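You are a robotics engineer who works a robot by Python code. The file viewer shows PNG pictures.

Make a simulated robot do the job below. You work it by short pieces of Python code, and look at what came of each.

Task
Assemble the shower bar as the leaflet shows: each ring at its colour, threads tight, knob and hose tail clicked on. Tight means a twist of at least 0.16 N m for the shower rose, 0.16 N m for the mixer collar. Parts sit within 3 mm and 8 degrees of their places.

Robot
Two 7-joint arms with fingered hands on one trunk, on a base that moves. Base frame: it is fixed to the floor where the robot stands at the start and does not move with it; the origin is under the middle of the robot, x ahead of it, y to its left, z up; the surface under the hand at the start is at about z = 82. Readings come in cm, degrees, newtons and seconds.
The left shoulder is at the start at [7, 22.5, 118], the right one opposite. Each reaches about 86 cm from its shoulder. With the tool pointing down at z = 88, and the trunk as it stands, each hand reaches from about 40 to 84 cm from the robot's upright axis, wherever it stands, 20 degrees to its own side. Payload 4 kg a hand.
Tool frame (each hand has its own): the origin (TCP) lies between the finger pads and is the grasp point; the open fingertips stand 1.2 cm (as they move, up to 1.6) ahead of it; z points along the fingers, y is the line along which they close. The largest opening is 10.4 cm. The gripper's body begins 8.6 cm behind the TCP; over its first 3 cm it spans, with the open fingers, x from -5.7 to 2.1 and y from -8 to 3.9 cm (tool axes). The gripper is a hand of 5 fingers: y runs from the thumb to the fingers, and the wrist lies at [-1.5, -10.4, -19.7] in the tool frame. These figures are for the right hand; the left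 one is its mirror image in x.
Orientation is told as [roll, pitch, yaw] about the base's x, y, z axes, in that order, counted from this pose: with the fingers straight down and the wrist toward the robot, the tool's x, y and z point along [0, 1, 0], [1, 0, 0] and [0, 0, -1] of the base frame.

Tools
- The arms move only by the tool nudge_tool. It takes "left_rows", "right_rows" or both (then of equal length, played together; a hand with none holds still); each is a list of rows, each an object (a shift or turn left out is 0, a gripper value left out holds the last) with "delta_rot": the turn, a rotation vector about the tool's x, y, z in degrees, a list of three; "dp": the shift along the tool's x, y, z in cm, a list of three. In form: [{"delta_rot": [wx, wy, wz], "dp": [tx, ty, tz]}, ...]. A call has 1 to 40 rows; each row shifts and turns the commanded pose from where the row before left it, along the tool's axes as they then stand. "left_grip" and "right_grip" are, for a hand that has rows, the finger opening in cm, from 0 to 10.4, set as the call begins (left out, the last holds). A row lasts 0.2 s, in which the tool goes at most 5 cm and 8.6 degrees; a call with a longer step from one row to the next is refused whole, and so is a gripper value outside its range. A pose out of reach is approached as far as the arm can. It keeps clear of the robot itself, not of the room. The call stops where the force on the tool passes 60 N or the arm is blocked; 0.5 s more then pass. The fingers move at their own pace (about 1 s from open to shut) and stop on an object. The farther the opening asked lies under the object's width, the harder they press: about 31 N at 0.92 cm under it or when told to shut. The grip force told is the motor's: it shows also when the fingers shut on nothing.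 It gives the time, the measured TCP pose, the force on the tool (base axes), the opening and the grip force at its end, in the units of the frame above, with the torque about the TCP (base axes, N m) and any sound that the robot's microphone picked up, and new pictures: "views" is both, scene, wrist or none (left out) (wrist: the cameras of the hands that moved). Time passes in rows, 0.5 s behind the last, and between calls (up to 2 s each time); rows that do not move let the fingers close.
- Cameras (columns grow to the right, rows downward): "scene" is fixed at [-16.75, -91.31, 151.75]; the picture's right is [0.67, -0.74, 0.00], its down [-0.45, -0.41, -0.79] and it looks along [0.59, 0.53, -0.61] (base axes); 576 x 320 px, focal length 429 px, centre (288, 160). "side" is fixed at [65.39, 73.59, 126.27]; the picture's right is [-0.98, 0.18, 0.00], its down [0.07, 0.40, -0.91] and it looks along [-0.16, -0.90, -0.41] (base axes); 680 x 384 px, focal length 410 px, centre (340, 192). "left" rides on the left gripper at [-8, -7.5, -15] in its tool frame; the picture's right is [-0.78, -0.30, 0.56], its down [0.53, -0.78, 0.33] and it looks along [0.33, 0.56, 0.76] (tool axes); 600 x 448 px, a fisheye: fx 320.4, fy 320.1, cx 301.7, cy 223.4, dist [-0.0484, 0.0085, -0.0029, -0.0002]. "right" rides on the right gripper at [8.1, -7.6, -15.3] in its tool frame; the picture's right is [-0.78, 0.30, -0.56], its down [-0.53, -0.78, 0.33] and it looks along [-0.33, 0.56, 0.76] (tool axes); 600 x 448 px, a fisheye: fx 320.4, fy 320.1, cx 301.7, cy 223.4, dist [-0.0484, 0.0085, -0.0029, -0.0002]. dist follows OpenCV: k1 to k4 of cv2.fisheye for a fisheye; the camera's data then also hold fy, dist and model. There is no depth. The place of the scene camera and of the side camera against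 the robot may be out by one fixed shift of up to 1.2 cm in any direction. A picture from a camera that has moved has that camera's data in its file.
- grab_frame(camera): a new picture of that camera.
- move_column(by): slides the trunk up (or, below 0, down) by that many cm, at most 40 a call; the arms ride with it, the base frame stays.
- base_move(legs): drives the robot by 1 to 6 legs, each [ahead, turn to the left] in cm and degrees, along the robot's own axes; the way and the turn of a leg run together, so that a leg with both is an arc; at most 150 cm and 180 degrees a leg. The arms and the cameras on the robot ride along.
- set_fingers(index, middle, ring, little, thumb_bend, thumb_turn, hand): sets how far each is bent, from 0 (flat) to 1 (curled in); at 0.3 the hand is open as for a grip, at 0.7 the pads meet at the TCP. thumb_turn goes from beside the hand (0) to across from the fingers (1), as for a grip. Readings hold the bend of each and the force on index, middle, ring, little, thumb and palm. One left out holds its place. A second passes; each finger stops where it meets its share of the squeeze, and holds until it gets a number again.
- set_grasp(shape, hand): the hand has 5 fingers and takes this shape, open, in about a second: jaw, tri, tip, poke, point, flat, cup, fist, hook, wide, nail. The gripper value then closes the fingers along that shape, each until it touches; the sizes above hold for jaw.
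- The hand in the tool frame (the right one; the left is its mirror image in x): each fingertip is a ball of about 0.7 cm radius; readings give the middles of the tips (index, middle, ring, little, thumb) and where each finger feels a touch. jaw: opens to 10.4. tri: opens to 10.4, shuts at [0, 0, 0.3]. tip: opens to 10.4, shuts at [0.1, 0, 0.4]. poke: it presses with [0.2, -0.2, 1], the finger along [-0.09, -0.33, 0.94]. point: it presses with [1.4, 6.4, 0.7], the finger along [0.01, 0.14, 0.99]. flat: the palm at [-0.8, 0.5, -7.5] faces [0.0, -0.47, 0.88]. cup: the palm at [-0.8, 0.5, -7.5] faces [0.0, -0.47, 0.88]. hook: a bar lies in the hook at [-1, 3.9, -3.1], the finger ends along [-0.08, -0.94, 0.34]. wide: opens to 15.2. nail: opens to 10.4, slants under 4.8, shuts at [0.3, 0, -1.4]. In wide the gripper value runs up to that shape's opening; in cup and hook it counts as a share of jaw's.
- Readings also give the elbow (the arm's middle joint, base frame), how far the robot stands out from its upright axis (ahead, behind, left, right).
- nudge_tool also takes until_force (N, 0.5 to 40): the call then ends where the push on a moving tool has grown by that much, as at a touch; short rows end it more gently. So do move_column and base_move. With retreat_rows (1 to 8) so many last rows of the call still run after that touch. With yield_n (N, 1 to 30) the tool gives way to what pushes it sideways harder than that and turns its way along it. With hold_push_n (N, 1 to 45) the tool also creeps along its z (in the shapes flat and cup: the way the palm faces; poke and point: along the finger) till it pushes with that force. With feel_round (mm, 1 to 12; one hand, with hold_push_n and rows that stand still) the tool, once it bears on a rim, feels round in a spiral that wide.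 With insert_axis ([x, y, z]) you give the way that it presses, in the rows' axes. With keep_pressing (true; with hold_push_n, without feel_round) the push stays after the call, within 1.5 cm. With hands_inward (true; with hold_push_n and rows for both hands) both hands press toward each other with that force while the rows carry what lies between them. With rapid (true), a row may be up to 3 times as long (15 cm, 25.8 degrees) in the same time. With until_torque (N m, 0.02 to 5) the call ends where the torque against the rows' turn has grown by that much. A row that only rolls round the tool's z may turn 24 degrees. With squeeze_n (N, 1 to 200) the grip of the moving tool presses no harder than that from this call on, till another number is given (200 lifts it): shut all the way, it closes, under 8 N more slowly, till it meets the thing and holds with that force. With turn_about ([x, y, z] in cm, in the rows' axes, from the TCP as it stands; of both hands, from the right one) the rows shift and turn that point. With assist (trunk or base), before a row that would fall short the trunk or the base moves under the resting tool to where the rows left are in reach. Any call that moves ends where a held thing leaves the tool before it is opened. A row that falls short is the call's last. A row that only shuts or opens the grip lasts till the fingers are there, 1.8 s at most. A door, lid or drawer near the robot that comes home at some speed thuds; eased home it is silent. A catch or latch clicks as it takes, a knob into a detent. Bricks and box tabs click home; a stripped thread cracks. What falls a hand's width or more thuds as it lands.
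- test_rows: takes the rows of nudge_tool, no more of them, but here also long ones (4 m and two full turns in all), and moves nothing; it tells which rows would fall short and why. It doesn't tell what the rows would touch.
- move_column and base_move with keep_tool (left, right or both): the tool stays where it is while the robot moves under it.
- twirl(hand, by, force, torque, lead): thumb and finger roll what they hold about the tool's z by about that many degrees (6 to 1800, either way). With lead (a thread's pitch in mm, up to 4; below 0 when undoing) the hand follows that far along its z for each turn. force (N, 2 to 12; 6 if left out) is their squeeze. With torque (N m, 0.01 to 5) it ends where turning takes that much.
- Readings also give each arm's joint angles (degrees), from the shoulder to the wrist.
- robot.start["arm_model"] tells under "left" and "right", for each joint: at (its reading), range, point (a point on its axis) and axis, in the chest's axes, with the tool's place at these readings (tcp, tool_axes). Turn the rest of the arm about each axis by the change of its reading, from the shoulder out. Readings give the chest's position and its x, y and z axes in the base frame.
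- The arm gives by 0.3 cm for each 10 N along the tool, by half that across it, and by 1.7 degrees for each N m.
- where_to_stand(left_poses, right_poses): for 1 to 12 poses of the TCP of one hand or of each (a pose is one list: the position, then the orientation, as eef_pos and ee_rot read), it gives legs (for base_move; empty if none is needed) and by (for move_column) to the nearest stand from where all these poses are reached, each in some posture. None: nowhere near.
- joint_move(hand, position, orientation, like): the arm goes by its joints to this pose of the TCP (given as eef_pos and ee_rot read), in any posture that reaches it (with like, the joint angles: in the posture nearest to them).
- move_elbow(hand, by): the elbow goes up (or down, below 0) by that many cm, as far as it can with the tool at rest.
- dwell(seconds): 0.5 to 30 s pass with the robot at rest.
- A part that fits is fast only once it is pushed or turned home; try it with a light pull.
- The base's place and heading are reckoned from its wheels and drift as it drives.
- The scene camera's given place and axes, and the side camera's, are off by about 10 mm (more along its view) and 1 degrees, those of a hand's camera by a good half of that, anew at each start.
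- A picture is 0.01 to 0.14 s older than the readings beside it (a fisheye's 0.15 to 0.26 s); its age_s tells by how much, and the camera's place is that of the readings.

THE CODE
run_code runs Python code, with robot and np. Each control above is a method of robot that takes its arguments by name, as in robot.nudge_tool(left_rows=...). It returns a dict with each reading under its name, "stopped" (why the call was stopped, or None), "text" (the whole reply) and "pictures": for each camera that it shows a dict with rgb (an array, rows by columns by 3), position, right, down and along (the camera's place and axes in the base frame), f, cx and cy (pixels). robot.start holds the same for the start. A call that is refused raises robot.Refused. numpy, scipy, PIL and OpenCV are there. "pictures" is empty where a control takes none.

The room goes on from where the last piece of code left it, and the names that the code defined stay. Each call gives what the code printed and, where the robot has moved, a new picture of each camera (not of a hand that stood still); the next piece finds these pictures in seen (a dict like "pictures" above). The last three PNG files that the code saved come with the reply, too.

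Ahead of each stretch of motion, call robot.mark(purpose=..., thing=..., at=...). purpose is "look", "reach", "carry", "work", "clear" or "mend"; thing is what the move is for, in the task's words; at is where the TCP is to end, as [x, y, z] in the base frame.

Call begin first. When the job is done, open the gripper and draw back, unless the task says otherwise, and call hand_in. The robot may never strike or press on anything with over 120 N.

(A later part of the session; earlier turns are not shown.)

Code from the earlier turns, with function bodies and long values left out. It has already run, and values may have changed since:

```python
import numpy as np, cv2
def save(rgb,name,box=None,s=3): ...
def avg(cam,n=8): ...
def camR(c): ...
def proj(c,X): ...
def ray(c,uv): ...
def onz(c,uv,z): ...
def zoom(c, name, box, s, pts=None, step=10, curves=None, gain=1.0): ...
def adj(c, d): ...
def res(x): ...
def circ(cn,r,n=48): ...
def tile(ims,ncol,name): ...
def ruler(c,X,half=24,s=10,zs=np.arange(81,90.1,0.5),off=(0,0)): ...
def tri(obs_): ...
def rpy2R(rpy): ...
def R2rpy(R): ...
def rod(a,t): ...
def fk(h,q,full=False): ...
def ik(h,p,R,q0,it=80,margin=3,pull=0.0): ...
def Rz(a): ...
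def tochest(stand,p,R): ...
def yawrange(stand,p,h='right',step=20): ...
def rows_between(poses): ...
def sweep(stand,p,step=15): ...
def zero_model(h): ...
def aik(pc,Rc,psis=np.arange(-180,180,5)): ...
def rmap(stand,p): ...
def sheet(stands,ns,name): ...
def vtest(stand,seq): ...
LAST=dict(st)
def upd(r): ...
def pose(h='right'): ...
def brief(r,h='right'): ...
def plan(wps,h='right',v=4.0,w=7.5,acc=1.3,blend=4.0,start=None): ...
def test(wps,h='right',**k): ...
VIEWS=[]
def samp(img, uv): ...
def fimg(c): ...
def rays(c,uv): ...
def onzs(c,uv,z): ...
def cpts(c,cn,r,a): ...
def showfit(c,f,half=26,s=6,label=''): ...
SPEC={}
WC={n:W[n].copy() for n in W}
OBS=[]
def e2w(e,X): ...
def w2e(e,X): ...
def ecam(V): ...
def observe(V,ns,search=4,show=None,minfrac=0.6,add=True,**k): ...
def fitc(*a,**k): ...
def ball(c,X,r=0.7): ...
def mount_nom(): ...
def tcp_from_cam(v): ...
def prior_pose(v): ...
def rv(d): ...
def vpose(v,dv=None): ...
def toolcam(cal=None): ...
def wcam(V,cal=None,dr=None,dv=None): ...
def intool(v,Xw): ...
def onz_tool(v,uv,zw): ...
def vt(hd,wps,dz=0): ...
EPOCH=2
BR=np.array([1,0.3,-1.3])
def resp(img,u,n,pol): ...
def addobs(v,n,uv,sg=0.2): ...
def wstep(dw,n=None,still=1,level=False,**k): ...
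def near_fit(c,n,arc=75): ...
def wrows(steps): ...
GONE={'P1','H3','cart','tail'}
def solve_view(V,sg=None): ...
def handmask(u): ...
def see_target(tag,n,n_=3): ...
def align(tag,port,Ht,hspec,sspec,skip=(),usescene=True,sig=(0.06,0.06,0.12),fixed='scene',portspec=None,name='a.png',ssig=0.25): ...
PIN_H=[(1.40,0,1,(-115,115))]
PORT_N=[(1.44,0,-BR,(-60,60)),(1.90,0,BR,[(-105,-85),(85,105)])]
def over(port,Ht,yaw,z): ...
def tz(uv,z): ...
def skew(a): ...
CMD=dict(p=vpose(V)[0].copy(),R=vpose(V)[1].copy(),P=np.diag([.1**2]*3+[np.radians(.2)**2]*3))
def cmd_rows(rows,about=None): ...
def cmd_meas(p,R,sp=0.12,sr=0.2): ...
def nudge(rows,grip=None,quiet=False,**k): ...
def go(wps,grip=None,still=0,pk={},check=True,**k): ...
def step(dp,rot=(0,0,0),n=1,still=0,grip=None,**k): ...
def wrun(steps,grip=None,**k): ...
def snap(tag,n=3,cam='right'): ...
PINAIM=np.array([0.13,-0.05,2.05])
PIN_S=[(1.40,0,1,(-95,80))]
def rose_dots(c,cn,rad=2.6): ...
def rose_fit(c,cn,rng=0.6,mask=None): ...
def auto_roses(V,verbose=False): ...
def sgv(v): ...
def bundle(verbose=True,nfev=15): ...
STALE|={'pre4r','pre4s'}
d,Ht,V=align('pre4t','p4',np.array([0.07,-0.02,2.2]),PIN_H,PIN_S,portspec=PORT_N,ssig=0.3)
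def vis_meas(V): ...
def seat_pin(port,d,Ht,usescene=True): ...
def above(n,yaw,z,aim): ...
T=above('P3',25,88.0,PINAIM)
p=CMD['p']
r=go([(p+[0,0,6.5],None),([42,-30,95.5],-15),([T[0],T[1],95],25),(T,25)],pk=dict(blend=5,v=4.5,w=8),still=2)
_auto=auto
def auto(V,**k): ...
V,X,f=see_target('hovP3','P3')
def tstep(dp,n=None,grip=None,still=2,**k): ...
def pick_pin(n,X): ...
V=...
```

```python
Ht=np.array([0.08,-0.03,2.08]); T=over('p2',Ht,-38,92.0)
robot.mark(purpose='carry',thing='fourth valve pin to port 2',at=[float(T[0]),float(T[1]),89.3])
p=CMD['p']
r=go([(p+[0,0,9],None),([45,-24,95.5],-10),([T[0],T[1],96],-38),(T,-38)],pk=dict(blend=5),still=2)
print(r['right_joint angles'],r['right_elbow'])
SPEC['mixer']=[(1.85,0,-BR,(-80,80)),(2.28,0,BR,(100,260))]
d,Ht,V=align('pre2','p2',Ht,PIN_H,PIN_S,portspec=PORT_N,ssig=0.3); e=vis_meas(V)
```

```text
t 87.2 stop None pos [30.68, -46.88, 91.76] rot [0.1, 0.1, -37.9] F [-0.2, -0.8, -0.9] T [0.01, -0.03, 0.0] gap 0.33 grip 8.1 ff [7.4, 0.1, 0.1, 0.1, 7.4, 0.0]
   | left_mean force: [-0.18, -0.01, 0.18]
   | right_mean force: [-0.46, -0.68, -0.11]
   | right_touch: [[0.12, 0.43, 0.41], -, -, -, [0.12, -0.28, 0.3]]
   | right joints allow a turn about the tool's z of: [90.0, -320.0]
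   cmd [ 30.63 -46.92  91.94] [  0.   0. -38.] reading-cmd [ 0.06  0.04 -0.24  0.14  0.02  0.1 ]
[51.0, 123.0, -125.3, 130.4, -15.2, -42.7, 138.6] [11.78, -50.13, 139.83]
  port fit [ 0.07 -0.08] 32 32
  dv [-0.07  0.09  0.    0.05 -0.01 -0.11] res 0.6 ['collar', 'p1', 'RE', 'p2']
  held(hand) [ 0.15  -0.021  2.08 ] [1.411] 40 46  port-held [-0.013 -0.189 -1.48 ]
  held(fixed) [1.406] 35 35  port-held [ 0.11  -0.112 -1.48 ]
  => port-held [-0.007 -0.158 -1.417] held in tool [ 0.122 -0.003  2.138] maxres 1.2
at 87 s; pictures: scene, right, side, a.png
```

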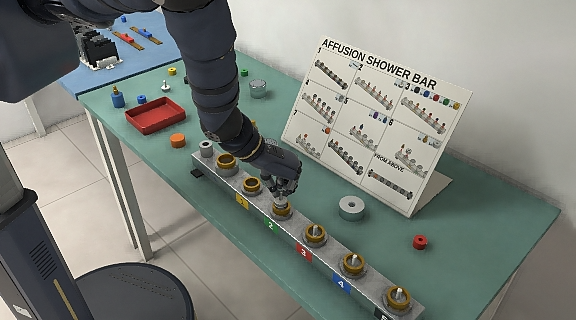

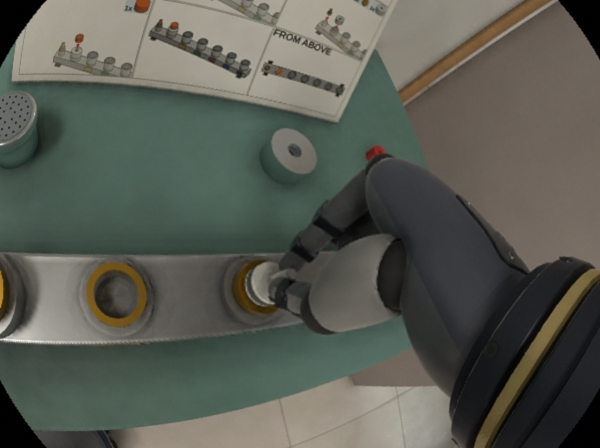

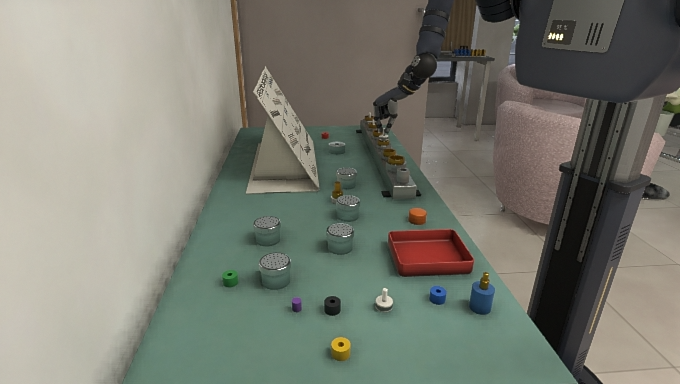

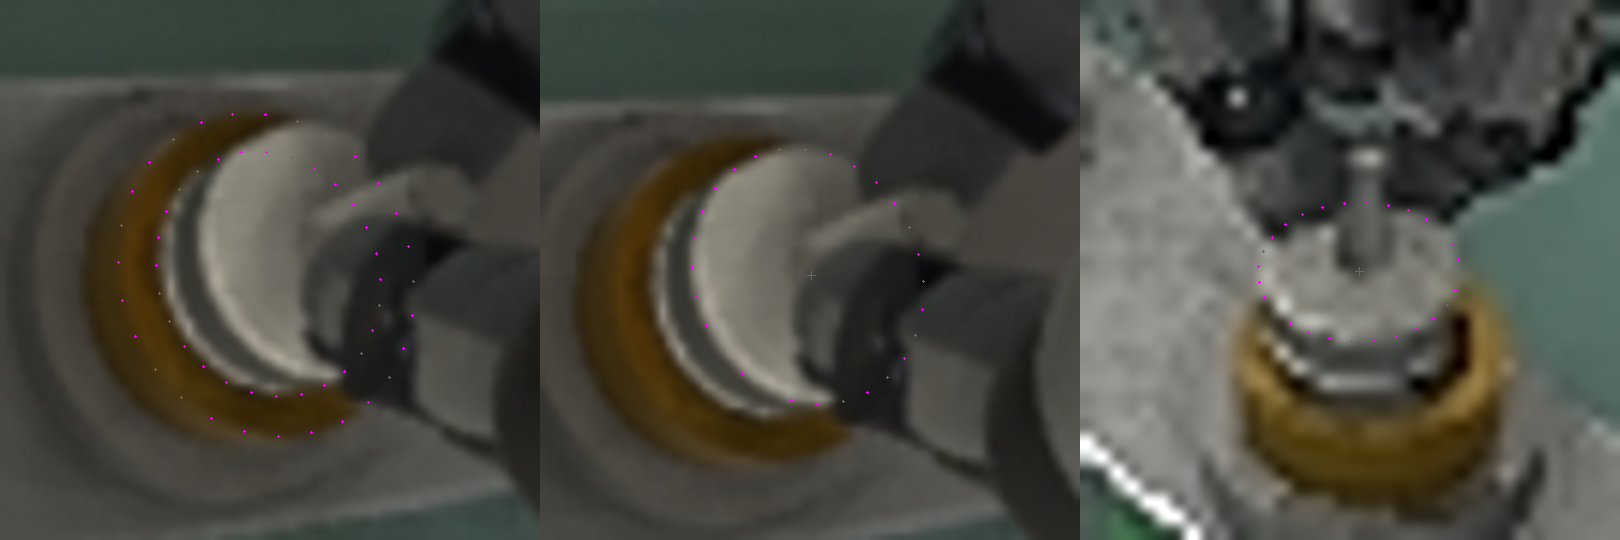

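```python
r=seat_pin('p2',d,Ht); print(LAST['right_fingertips'])
```

```text
dv [-0.09 -0.02 -0.02  0.03 -0.01 -0.06] res 0.8 ['collar', 'p1', 'RE']
  held(hand) [0.131 0.012 2.138] [1.42] 39 46  port-held [-0.026  0.053 -1.364]
  held(fixed) [1.412] 35 35  port-held [ 0.003  0.08  -1.364]
  => port-held [-0.024  0.059 -1.351] held in tool [0.126 0.014 2.148] maxres 1.2
  dv [-0.08 -0.04 -0.01  0.03 -0.01 -0.06] res 0.8 ['collar', 'p1', 'RE']
  held(hand) [ 0.135 -0.029  2.148] [1.406] 38 46  port-held [-0.006  0.012 -1.359]
  held(fixed) [1.411] 35 35  port-held [ 0.02   0.052 -1.359]
  => port-held [-0.011  0.032 -1.327] held in tool [ 0.122 -0.012  2.18 ] maxres 1.0
t 92.7 stop stopped in row 17 (right hand): the force on the tool changed by as much as was asked; the commanded pose now lies on the row's line, as far along as the tool got pos [30.61, -46.87, 89.37] rot [0.1, 0.0, -37.8] F [-0.3, -0.2, 1.8] T [0.0, -0.02, 0.0] gap 0.24 grip 7.9 ff [8.0, 0.0, 0.0, 0.1, 7.5, 0.1]
   | right_touch: [[0.16, 0.47, 0.42], -, -, -, [0.1, -0.42, 0.24]]
   | right joints allow a turn about the tool's z of: [110.0, -40.0]
   | stopped in row 17 (right hand): the force on the tool changed by as much as was asked; the commanded pose now lies on the row's line, as far along as the tool got
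   cmd [ 30.6  -46.95  89.37] [  0.1   0.  -38. ] reading-cmd [ 0.01  0.09  0.    0.02 -0.06  0.18]
[[0.17, 0.86, 0.36], [-0.84, -0.12, -5.91], [-2.45, -0.43, -6.52], [-3.64, -0.51, -6.95], [0.15, -0.98, 0.34]]
at 93 s; pictures: scene, right, side, a.png
```

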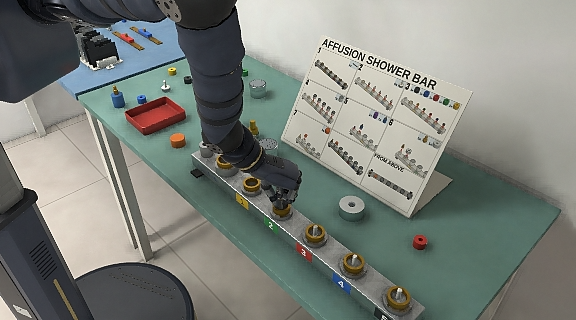

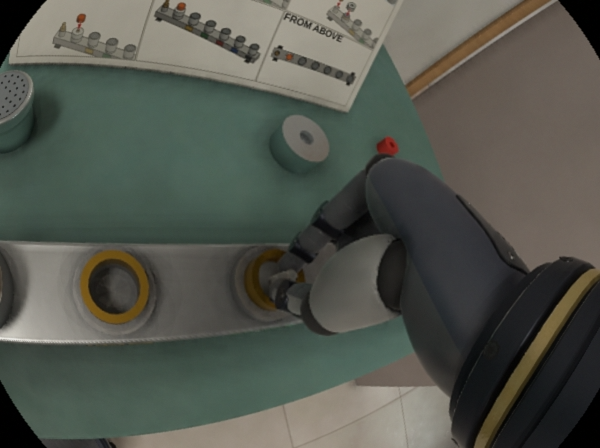

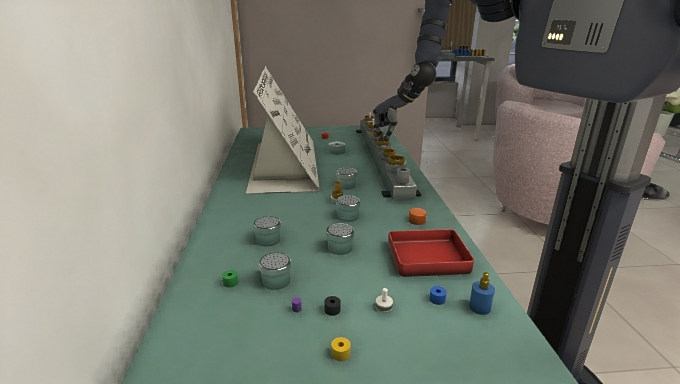

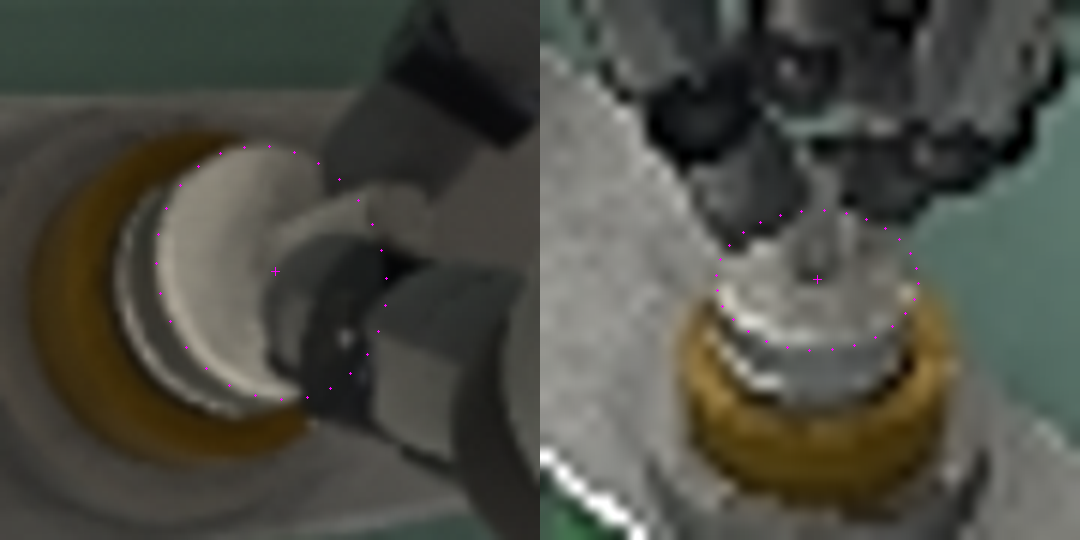

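```python
robot.mark(purpose='clear',thing='fourth valve pin, seated in port 2',at=[30.6,-46.9,95])
r=step([0,0,0],grip=1.25,quiet=True); print(r['right_fingertips'],r['right_finger forces'])
T=above('P2',35,88.0,PINAIM)
robot.mark(purpose='reach',thing='fifth valve pin',at=[float(T[0]),float(T[1]),85.5])
p=CMD['p']
r=go([(p+[0,0,6.5],None),([44,-24,95.5],-5),([T[0],T[1],95],35),(T,35)],pk=dict(blend=5,v=4.5,w=8),still=2)
print(r['right_joint angles'],r['right_elbow'])
V,X,f=see_target('hovP2','P2'); e=vis_meas(V)
if np.abs((X-PINAIM)[:2]).max()<0.4: V,f=pick_pin('P2',X)
zoom(V,'a.png',(238,250,308,320),9)
```

```text
[[0.01, 1.27, 0.42], [-0.84, -0.12, -5.91], [-2.45, -0.43, -6.52], [-3.64, -0.51, -6.95], [0.04, -1.47, 0.31]] [0.0, 0.0, 0.0, 0.0, 0.0, 0.0]
t 99.2 stop None pos [49.7, 22.21, 88.06] rot [-0.1, -0.1, 35.1] F [-0.3, 0.7, -1.4] T [0.01, -0.03, -0.02] gap 1.05 grip 0.0 ff [0.0, 0.1, 0.1, 0.0, 0.0, 0.0]
   | left_mean force: [-0.12, -0.12, 0.07]
   | right_mean force: [0.18, -0.34, 0.04]
   | right joints allow a turn about the tool's z of: [90.0, -50.0]
   cmd [49.7  22.2  88.03] [-0. -0. 35.] reading-cmd [-0.01  0.01  0.06 -0.02 -0.14  0.1 ]
[57.9, 16.1, -88.3, 88.1, 24.4, -65.6, 69.5] [42.73, -15.77, 113.24]
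  dv [-0.01  0.03  0.02  0.02 -0.01 -0.  ] res 0.3 ['P2', 'blue', 'yellow', 'RC']
   P2 in tool [ 0.105 -0.04   4.636] r [1.389]
t 100.3 stop None pos [49.7, 22.08, 85.46] rot [-0.1, -0.1, 35.1] F [0.0, 0.0, -0.1] T [-0.01, -0.01, 0.02] gap 1.05 grip 0.1 ff [0.0, 0.1, 0.0, 0.0, 0.1, 0.0]
   | left_mean force: [-0.27, -0.53, -0.13]
   | right_mean force: [0.44, -0.09, 0.31]
   | right joints allow a turn about the tool's z of: [80.0, -50.0]
   cmd [49.72 22.18 85.47] [-0. -0. 35.] reading-cmd [-0.02 -0.11 -0.01 -0.03 -0.12  0.09]
  dv [-0.04  0.08 -0.01 -0.    0.01  0.07] res 0.7 ['P2', 'blue', 'yellow']
   P2 in tool [ 0.097 -0.05   1.985] r [1.406]
t 101.6 stop None pos [49.73, 22.07, 85.48] rot [-0.1, -0.1, 35.1] F [0.6, 0.3, -0.1] T [-0.03, 0.01, -0.01] gap 0.19 grip 7.8 ff [7.8, 0.0, 0.0, 0.1, 8.0, 0.0]
   | left_mean force: [0.09, -0.1, 0.03]
   | right_mean force: [0.15, 0.08, 0.14]
   | right_touch: [[0.05, 0.38, 0.45], -, -, -, [0.02, -0.33, 0.31]]
   | right joints allow a turn about the tool's z of: [80.0, -50.0]
[[0.09, 0.92, 0.42], [-0.87, -0.43, -5.35], [-2.51, -0.67, -6.05], [-3.61, -0.64, -6.56], [0.02, -0.9, 0.34]]
  held [ 0.174 -0.035  1.985] [271.51 282.63]
at 102 s; pictures: scene, right, side, a.png
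```

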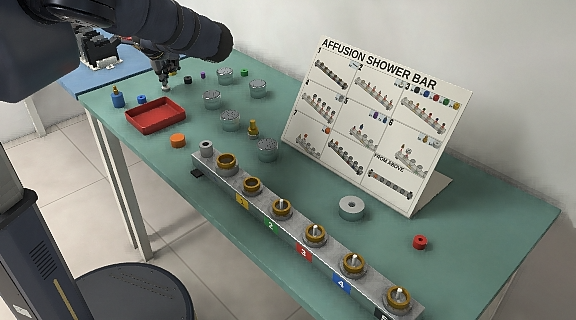

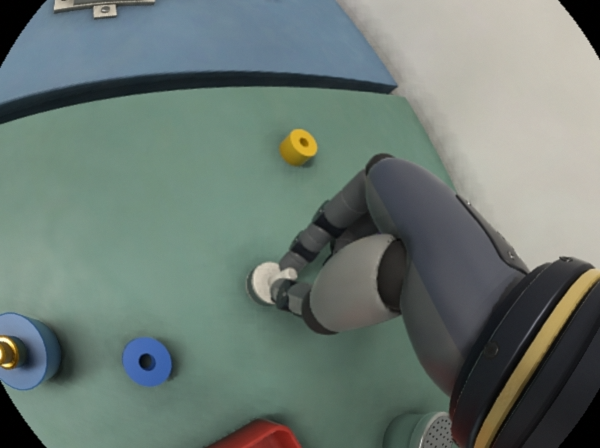

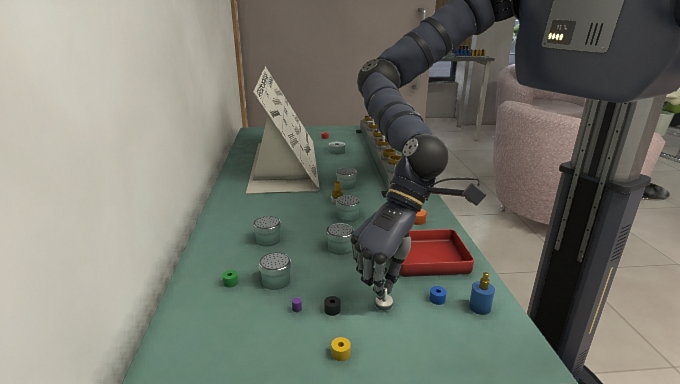

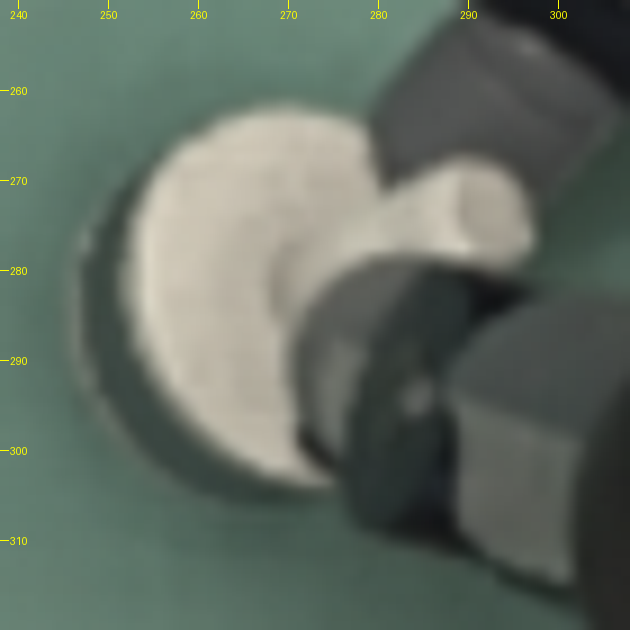

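```python
def dry(wps):
    poses=[(CMD['p'],CMD['R'])]+[(np.array(p,float),rpy2R([0,0,y])) for p,y in wps]
    t=robot.test_rows(right_rows=rows_between(poses))['text'].split('\nright fingertips')[0]
    return 'ok' if t.startswith('every') else t[28:150]
Ht=np.array([0.12,0.0,2.1]); p=CMD['p']
for y in (-10,0,10,20,35):
    T=over('p1',Ht,y,92.0)
    print(y,dry([(p+[0,0,9],35),([43,-15,95],15),([T[0],T[1],94.5],y),(T-[0,0,3],y),([T[0],T[1],94.5],y),([43,-15,95],15),([58,31,90],45),([58,31,83.8],45)]))
```

```text
-10  row 3, 4, 6, 7 (row 3: joint 4 at its end (1 is at the shoulder); short by 22.4 cm and 23.0 degrees; another posture of t
0  row 3, 6, 7 (row 3: joint 4 at its end (1 is at the shoulder); short by 22.2 cm and 13.0 degrees; another posture of the 
10  row 3, 6, 7 (row 3: joint 4 at its end (1 is at the shoulder); short by 21.9 cm and 4.0 degrees; another posture of the a
20  row 3, 6 (row 3: joint 4 at its end (1 is at the shoulder); short by 21.1 cm and 4.0 degrees; another posture of the arm 
35 ok
at 102 s; pictures: scene, side
```

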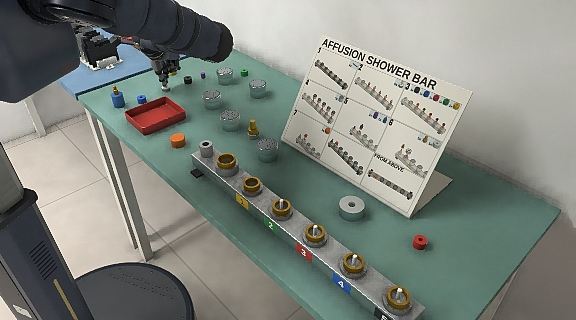

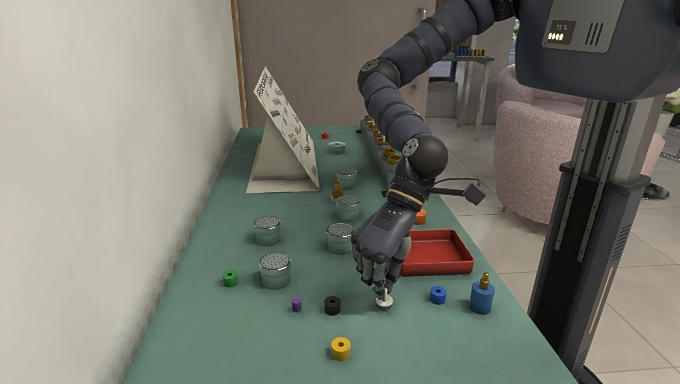

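```python
def dry2(wps,pk={}):
    rows=rows_between(plan(wps,'right',start=(CMD['p'],CMD['R']),**pk))
    if len(rows)>40: return 'long %d'%len(rows)
    t=robot.test_rows(right_rows=rows)['text'].split('\nright fingertips')[0]
    return len(rows),'ok' if t.startswith('every') else t[28:150]
for y,via in [(0,([46,-26,94.5],-10)),(10,([46,-26,94.5],5)),(20,([46,-26,94.5],15)),(30,([45,-24,94.5],30)),(35,([43,-18,94.5],35)),(45,([43,-18,94.5],40))]:
    T=over('p1',Ht,y,92.0)
    print(y,dry2([(p+[0,0,8.5],35),via,([T[0],T[1],94.5],y),(T-[0,0,3],y)],dict(blend=4)),dry([(p+[0,0,8.5],35),via,([T[0],T[1],94.5],y),(T-[0,0,3],y),([T[0],T[1],94.5],y),via,([58,31,90],45),([58,31,83.8],45)]))
ims=[]
for z in (89,92,94.5):
    for zc in (130,134): ims.append(rmap((0,0,21,zc),np.array([31.5,-36.9,z])).resize((292,288)))
tile(ims,6,'a.png')
```

```text
0 (23, 'ok') ok
10 (23, 'ok') ok
20 (23, 'ok') ok
30 (23, 'ok') ok
35 (23, 'ok') ok
45 (23, 'ok') ok
at 102 s; pictures: scene, side, a.png
```

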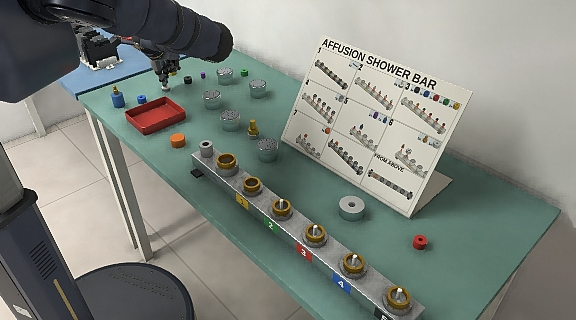

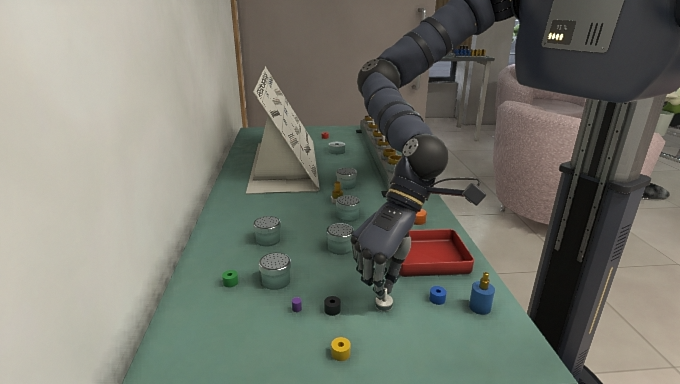

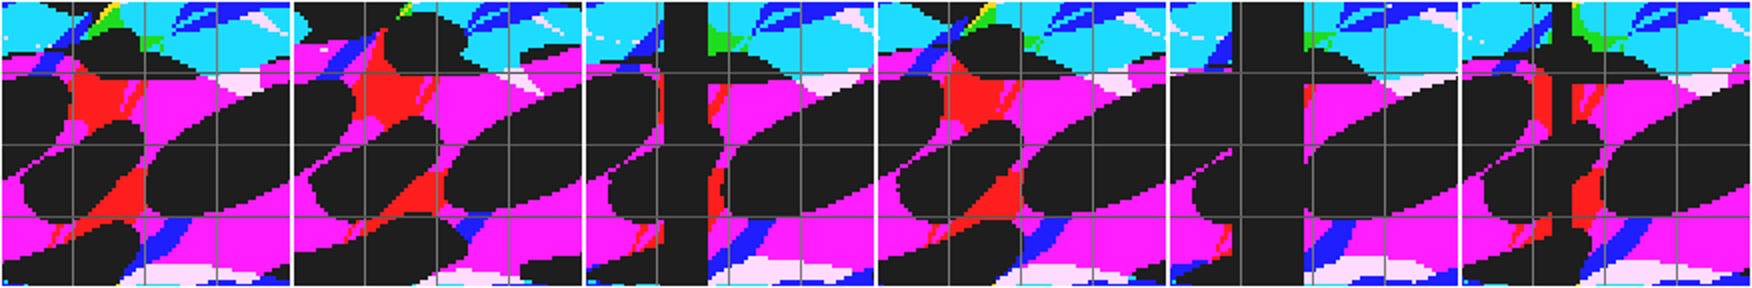

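```python
T=over('p1',Ht,8,92.1)
robot.mark(purpose='carry',thing='fifth valve pin to port 1',at=[float(T[0]),float(T[1]),89.3])
r=go([(p+[0,0,8.5],35),([46,-26,94.5],3),([T[0],T[1],94.8],8),(T,8)],still=2)
print(r['right_joint angles'],r['right_elbow'],r['chest position'])
V=snap('pre1a'); o=auto(V,skip=['p1']); print(list(o))
observe(V,['mixer','inlet'],5,show='b.png',minfrac=0.3)
fp=fitc(wcam(V),WC['p1'],PORT_N,search=4); addobs(V,'p1',fp['uv'],0.5)
s=bundle()
d,Ht,V=align('pre1','p1',Ht,PIN_H,PIN_S,portspec=PORT_N,ssig=0.3); e=vis_meas(V)
```

```text
t 107.1 stop None pos [31.43, -37.04, 92.04] rot [0.1, 0.2, 7.8] F [0.1, 0.2, 0.3] T [0.0, 0.02, -0.05] gap 0.18 grip 7.4 ff [7.6, 0.0, 0.1, 0.0, 7.7, 0.0]
   | left_mean force: [0.04, -0.22, -0.12]
   | right_mean force: [0.01, 0.07, -0.3]
   | right_touch: [[0.1, 0.45, 0.47], -, -, -, [0.01, -0.46, 0.29]]
   | right joints allow a turn about the tool's z of: [50.0, -280.0]
   cmd [ 31.57 -37.01  92.09] [0. 0. 8.] reading-cmd [-0.16 -0.04 -0.06  0.07  0.21 -0.2 ]
[59.8, 126.1, -129.7, 133.4, -35.4, -21.2, 112.9] [8.69, -50.32, 138.44] [0.12, -0.07, 130.32]
['inlet', 'knob', 'mixer', 'p2', 'p3', 'RD', 'RE']
  pre1a mixer [ 0.11 -0.01] [1.81 2.23] 64 / 64 
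  pre1a inlet [ 0.15 -0.01] [0.83 1.6 ] 144 / 144 
HE [ 0.782  0.375 -0.198 -0.09   0.039 -0.659] +- [0.03  0.032 0.067 0.054 0.048 0.046] cost 55.8 2
drift {1: [-0.09, 0.09, -0.31], 2: [-0.07, 0.07, 0.07]}
outliers: s0right/collar 1.9, s0left/knob 2.0
z {'RA': 86.51, 'P1': 83.48, 'yellow': 83.91, 'p1': 88.35} pitch 9.9815
  port fit [ 0.02 -0.02] 28 32
  dv [-0.07  0.02  0.04 -0.   -0.05  0.05] res 0.5 ['inlet', 'knob', 'mixer', 'p2', 'p3', 'RD', 'RE', 'p1']
  held(hand) [ 0.094 -0.083  2.1  ] [1.406] 41 46  port-held [ 0.305 -0.003 -1.661]
  held(fixed) [1.514] 35 35  port-held [ 0.182 -0.116 -1.661]
  => port-held [ 0.304 -0.014 -1.686] held in tool [ 0.104 -0.082  2.078] maxres 1.4
at 107 s; pictures: scene, right, side, b.png, a.png
```

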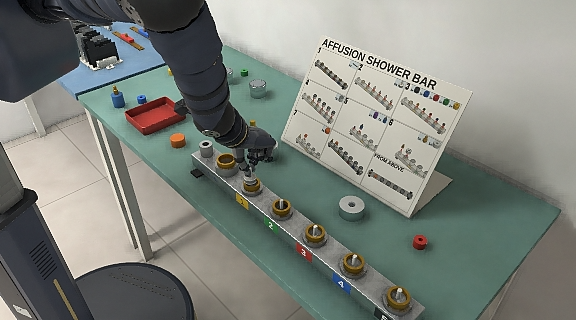

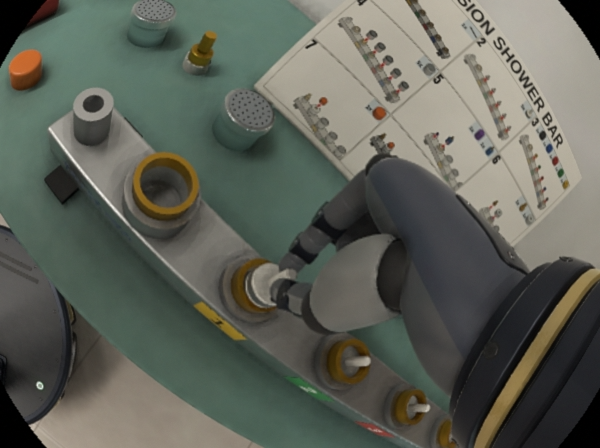

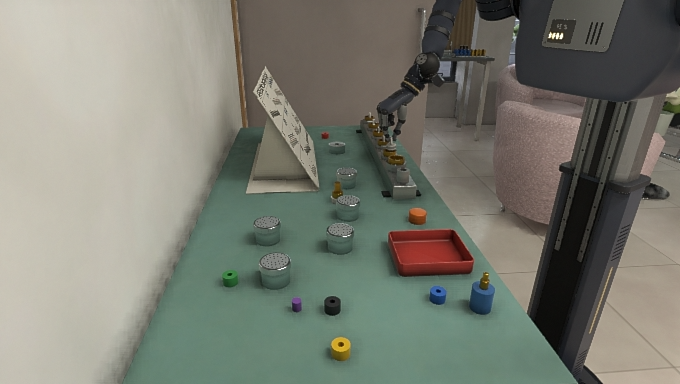

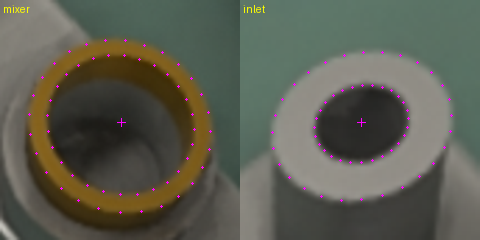

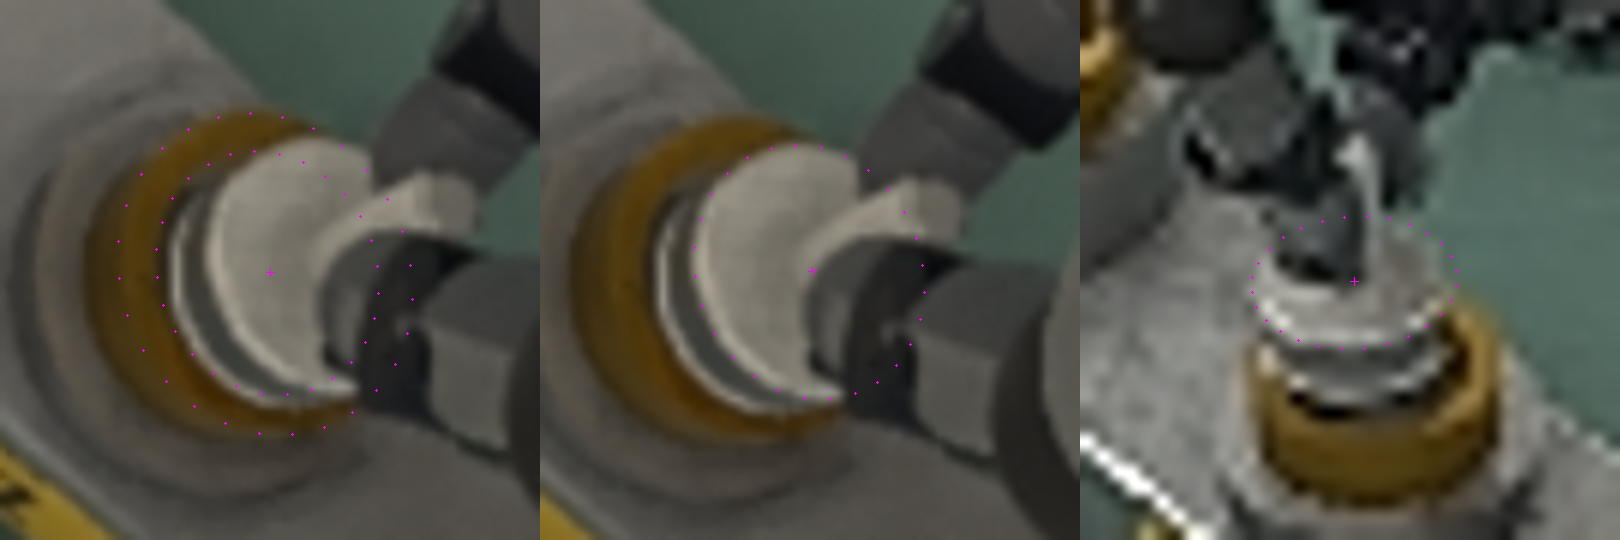

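```python
r=seat_pin('p1',d,Ht,usescene=False); print(LAST['right_fingertips'])
zoom(VIEWS[-1],'b.png',(290,0,590,260),5,gain=1.3,step=0)
```

```text
dv [ 0.05 -0.02 -0.    0.05 -0.09  0.08] res 0.5 ['inlet', 'knob', 'mixer', 'p2', 'p3', 'RD', 'RE']
  held(hand) [ 0.092 -0.09   2.078] [1.408] 40 46  port-held [-0.034  0.046 -1.304]
  => port-held [-0.033  0.044 -1.306] held in tool [ 0.094 -0.09   2.076] maxres 0.9
t 111.6 stop stopped in row 16 (right hand): the force on the tool changed by as much as was asked; the commanded pose now lies on the row's line, as far along as the tool got pos [31.71, -36.89, 89.36] rot [0.0, 0.2, 7.8] F [-0.2, 0.9, 0.2] T [-0.04, 0.0, 0.0] gap 0.28 grip 7.7 ff [7.6, 0.1, 0.0, 0.0, 7.5, 0.0]
   | right_touch: [[0.05, 0.46, 0.36], -, -, -, [0.1, -0.43, 0.28]]
   | right joints allow a turn about the tool's z of: [100.0, -280.0]
   | stopped in row 16 (right hand): the force on the tool changed by as much as was asked; the commanded pose now lies on the row's line, as far along as the tool got
   cmd [ 31.79 -36.96  89.36] [0. 0. 8.] reading-cmd [-0.09  0.08  0.   -0.04  0.17 -0.16]
[[0.08, 0.8, 0.45], [-0.96, -0.27, -5.87], [-2.56, -0.57, -6.67], [-3.75, -0.47, -7.02], [0.0, -1.02, 0.3]]
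at 112 s; pictures: scene, right, side, a.png, b.png
```

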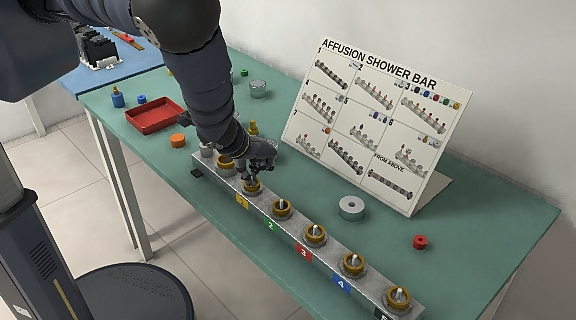

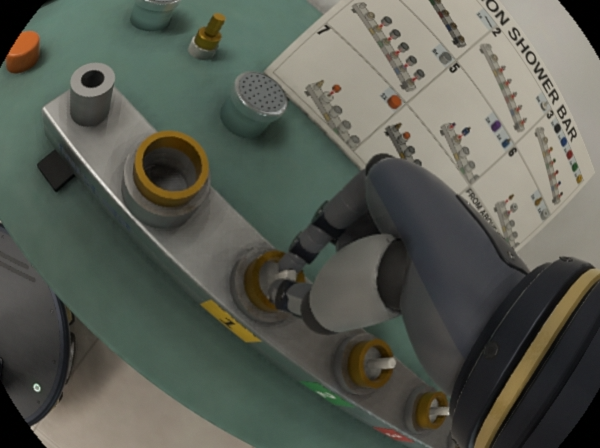

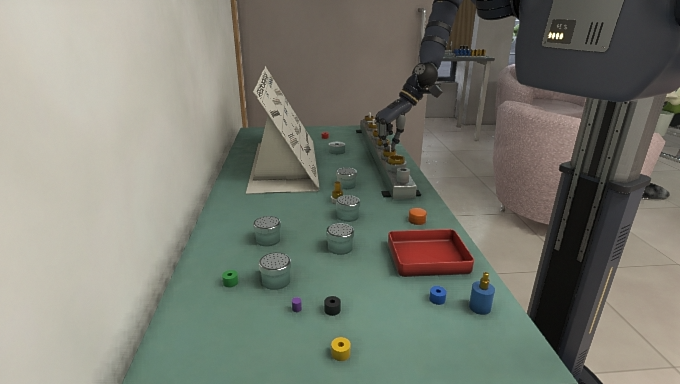

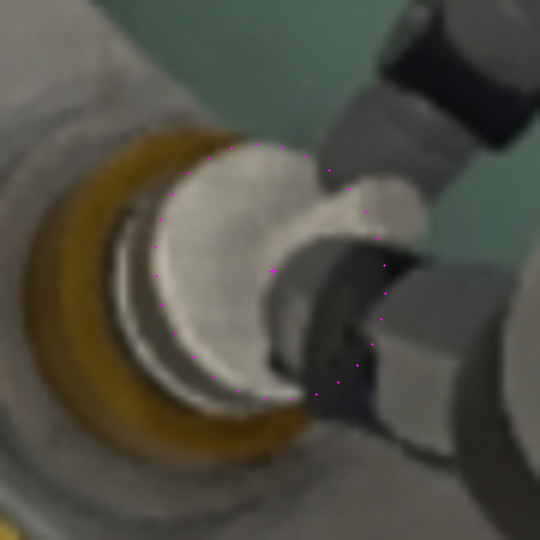

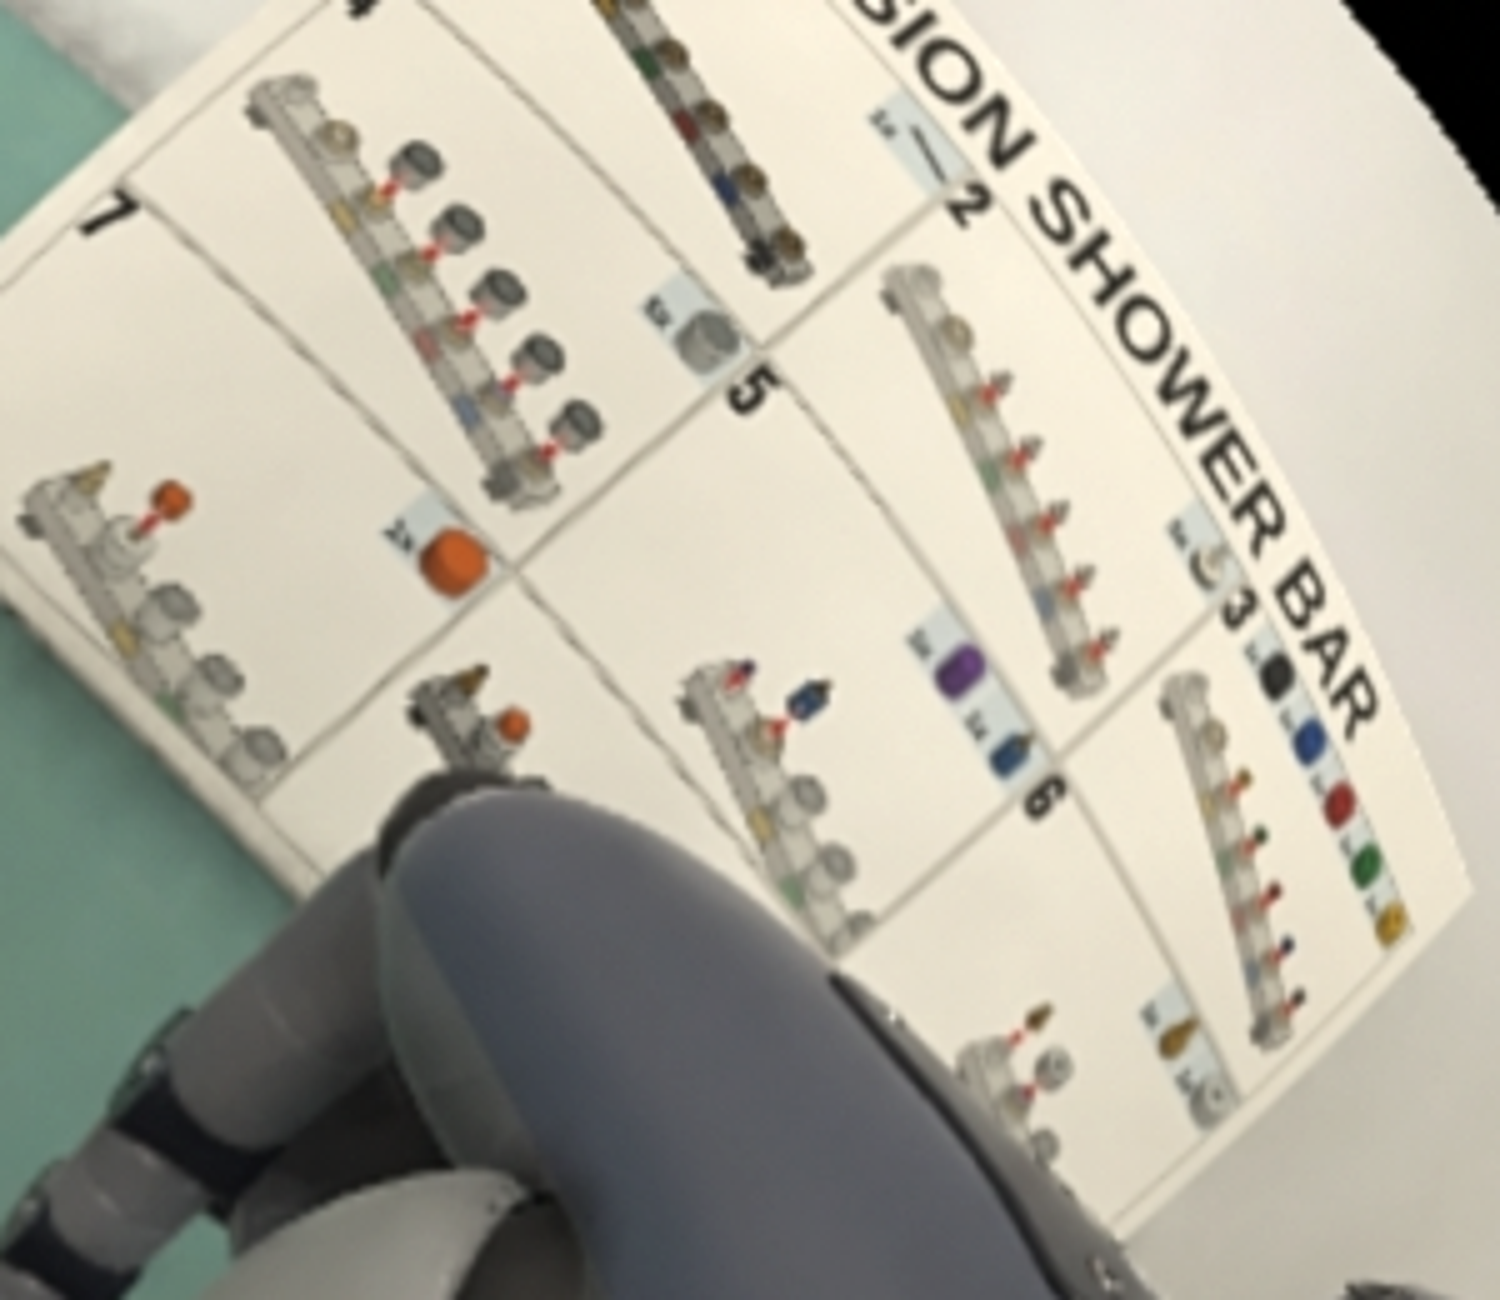

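```python
# ring height from its foot in a slanted hand picture
for tag,n in (('atP3','yellow'),('atP3','black'),('atP2','yellow'),('in3','red')):
    v=[v for v in VIEWS if v['tag']==tag][0]; c=wcam(v); img=fimg(v); a0=np.arctan2(*(c['position']-WC[n])[1::-1]); a=a0+np.radians(np.arange(-50,51,5)); hs=np.arange(1.2,2.2,0.02)
    sc=[resp(img,*cpts(c,WC[n]-[0,0,h],1.34,a),0).mean() for h in hs]; print(n,hs[np.argmax(sc)].round(2),end='; ')
robot.mark(purpose='clear',thing='fifth valve pin, seated in port 1',at=[31.8,-37,95])
r=step([0,0,0],grip=1.25,quiet=True); print(r['right_finger forces'])
p=CMD['p']; r=go([(p+[0,0,2.0],None)],quiet=True,pk=dict(acc=1.5))
RINGAIM=np.array([0.05,-0.04,-0.12])   # ring's top centre in the tool frame
T=above('blue',45,86.6,RINGAIM)
robot.mark(purpose='reach',thing='blue ring',at=[float(T[0]),float(T[1]),83.8])
r=go([(p+[0,0,5.3],None),([46,-26,94.5],5),([T[0]+1,T[1]-3,94],45),([T[0],T[1],91],45),(T,45)],grip=3.8,still=2)
print(r['right_joint angles'],r['right_fingertips'])
V=snap('hovblue'); o=auto(V,extra=['blue']); solve_view(V); print(list(o)); showfit(wcam(V),o['blue'],45,8).save('a.png')
X=intool(V,onz(wcam(V),o['blue']['uv'],WC['blue'][2])); print(X); e=vis_meas(V)
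```

```text
yellow 1.78; black 1.76; yellow 1.76; red 1.76; [1.0, 0.1, 0.0, 0.1, 2.3, 0.0]
t 118.9 stop None pos [40.3, 21.75, 86.62] rot [0.0, 0.1, 45.0] F [-0.2, -0.2, -0.2] T [0.01, 0.02, -0.03] gap 3.53 grip 0.1 ff [0.0, 0.1, 0.1, 0.1, 0.0, 0.0]
   | left_mean force: [-0.06, 0.47, 0.25]
   | right_mean force: [0.02, 0.3, 0.0]
   | right joints allow a turn about the tool's z of: [80.0, -50.0]
   cmd [40.26 21.83 86.61] [ 0.  0. 45.] reading-cmd [ 0.05 -0.09  0.02 -0.07  0.07 -0.  ]
[51.3, 16.5, -90.5, 99.4, 17.3, -68.7, 68.6] [[0.0, 2.61, 0.43], [-0.86, -0.31, -4.76], [-2.54, -0.73, -5.45], [-3.69, -0.88, -6.2], [-0.06, -2.77, 0.3]]
  dv [-0.02  0.02 -0.01  0.    0.    0.  ] res 0.1 ['blue']
['blue']
[0.04147666 0.02621545 2.67160986]
at 119 s; pictures: scene, right, side, a.png
```

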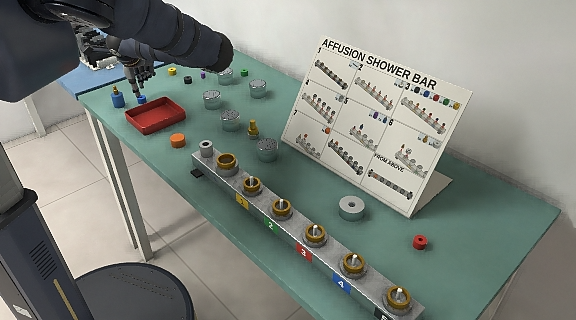

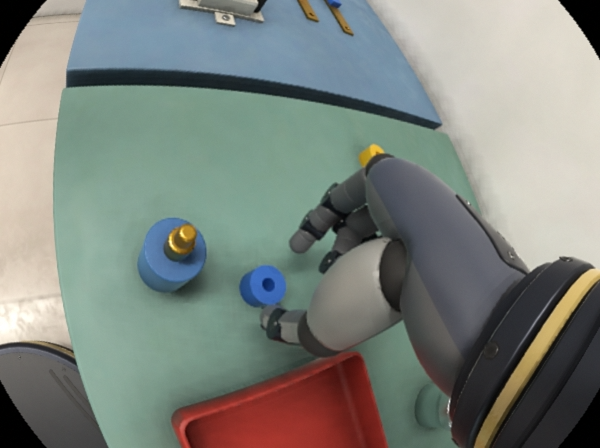

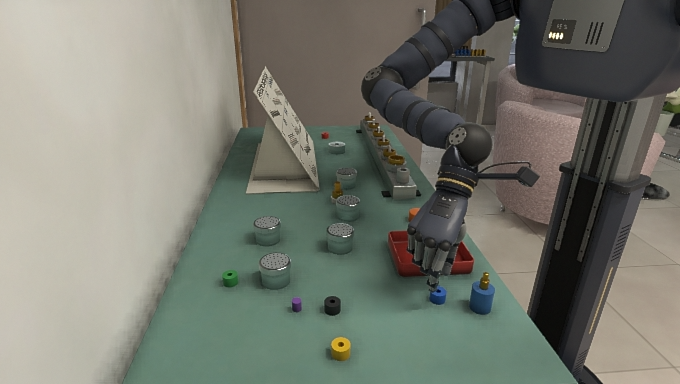

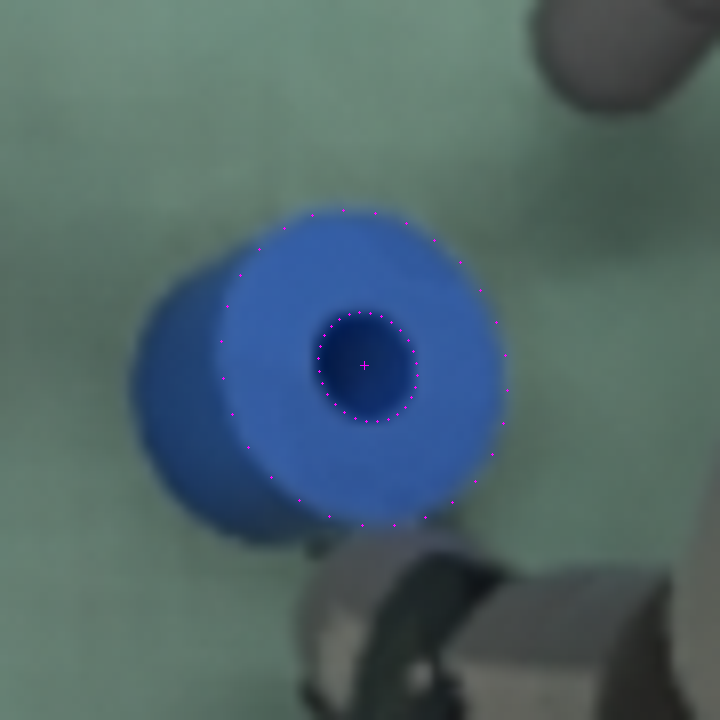

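```python
RINGAIM=np.array([0.03,-0.05,-0.2])
RING_H=[(0.44,0,-1),(1.34,0,0,(-75,25)),(1.34,0,0,(150,215))]
def ring_see(tag,n):
    V=snap(tag); o=auto(V,skip=[n]); f=fitc(wcam(V),WC[n],RING_H,search=4,freer=True)
    if n not in GONE: addobs(V,n,f['uv'],0.25)
    solve_view(V); X=intool(V,onz(wcam(V),f['uv'],WC[n][2])); print('  ',n,'in tool',X.round(3),'r',f['r'].round(3),f['n'],f['tot'],f['uv'].round(2)); return V,X,f
def pick_ring(n,X,sq=8):
    r=tstep(X-RINGAIM)
    V,X,f=ring_see('at'+n,n)
    if abs(X[0]-RINGAIM[0])>0.14 or abs(X[1]-RINGAIM[1])>0.3 or abs(X[2]-RINGAIM[2])>0.2:
        r=step((X-RINGAIM)*[0.8,0.8,0.6],still=2); V,X,f=ring_see('at2'+n,n)
    vis_meas(V); V0=V
    r=step([0,0,0],grip=0,squeeze_n=sq); GONE.add(n); print(r['right_fingertips'])
    V=snap('grip'+n); V['dv']=np.r_[vpose(V0)[0]-V['pp'][0],V0['dv'][3:]]; f=fitc(wcam(V),WC[n],RING_H,search=6,freer=True); Ht=intool(V,f['c']); print('  held',Ht.round(3),f['uv'].round(2))
    showfit(wcam(V),f,48,7).save('a.png')
    return V,Ht
V,Ht=pick_ring('blue',X)
```

```text
t 120.2 stop None pos [40.49, 21.79, 83.69] rot [0.0, 0.1, 45.0] F [-0.7, 0.9, 0.3] T [0.0, 0.02, 0.0] gap 3.53 grip 0.0 ff [0.0, 0.0, 0.1, 0.0, 0.0, 0.0]
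   | left_mean force: [-0.36, 0.15, 0.06]
   | right_mean force: [0.41, -0.05, 0.21]
   | right joints allow a turn about the tool's z of: [80.0, -50.0]
   cmd [40.32 21.88 83.72] [ 0.  0. 45.] reading-cmd [ 0.2  -0.1  -0.04 -0.07  0.06  0.  ]
  dv [-0.03 -0.01 -0.    0.01 -0.02 -0.04] res 0.4 ['yellow', 'blue']
   blue in tool [ 0.107 -0.12  -0.19 ] r [0.459 1.343 1.33 ] 104 105 [289.66 277.47]
t 121.7 stop None pos [40.49, 21.77, 83.68] rot [0.0, 0.1, 45.0] F [0.2, 0.0, -0.1] T [0.02, -0.01, 0.01] gap 2.26 grip 8.2 ff [6.8, 0.0, 0.0, 0.0, 6.9, 0.1]
   | left_mean force: [-0.08, -0.12, 0.06]
   | right_mean force: [-0.2, 0.03, 0.2]
   | right_touch: [[0.08, 1.39, 0.41], -, -, -, [-0.12, -1.25, 0.33]]
   | right joints allow a turn about the tool's z of: [80.0, -50.0]
[[-0.02, 1.99, 0.38], [-0.81, -0.38, -5.31], [-2.45, -0.73, -6.11], [-3.57, -0.71, -6.76], [0.0, -1.7, 0.3]]
  held [ 0.156  0.162 -0.191] [290.47 272.98]
at 122 s; pictures: scene, right, side, a.png
```

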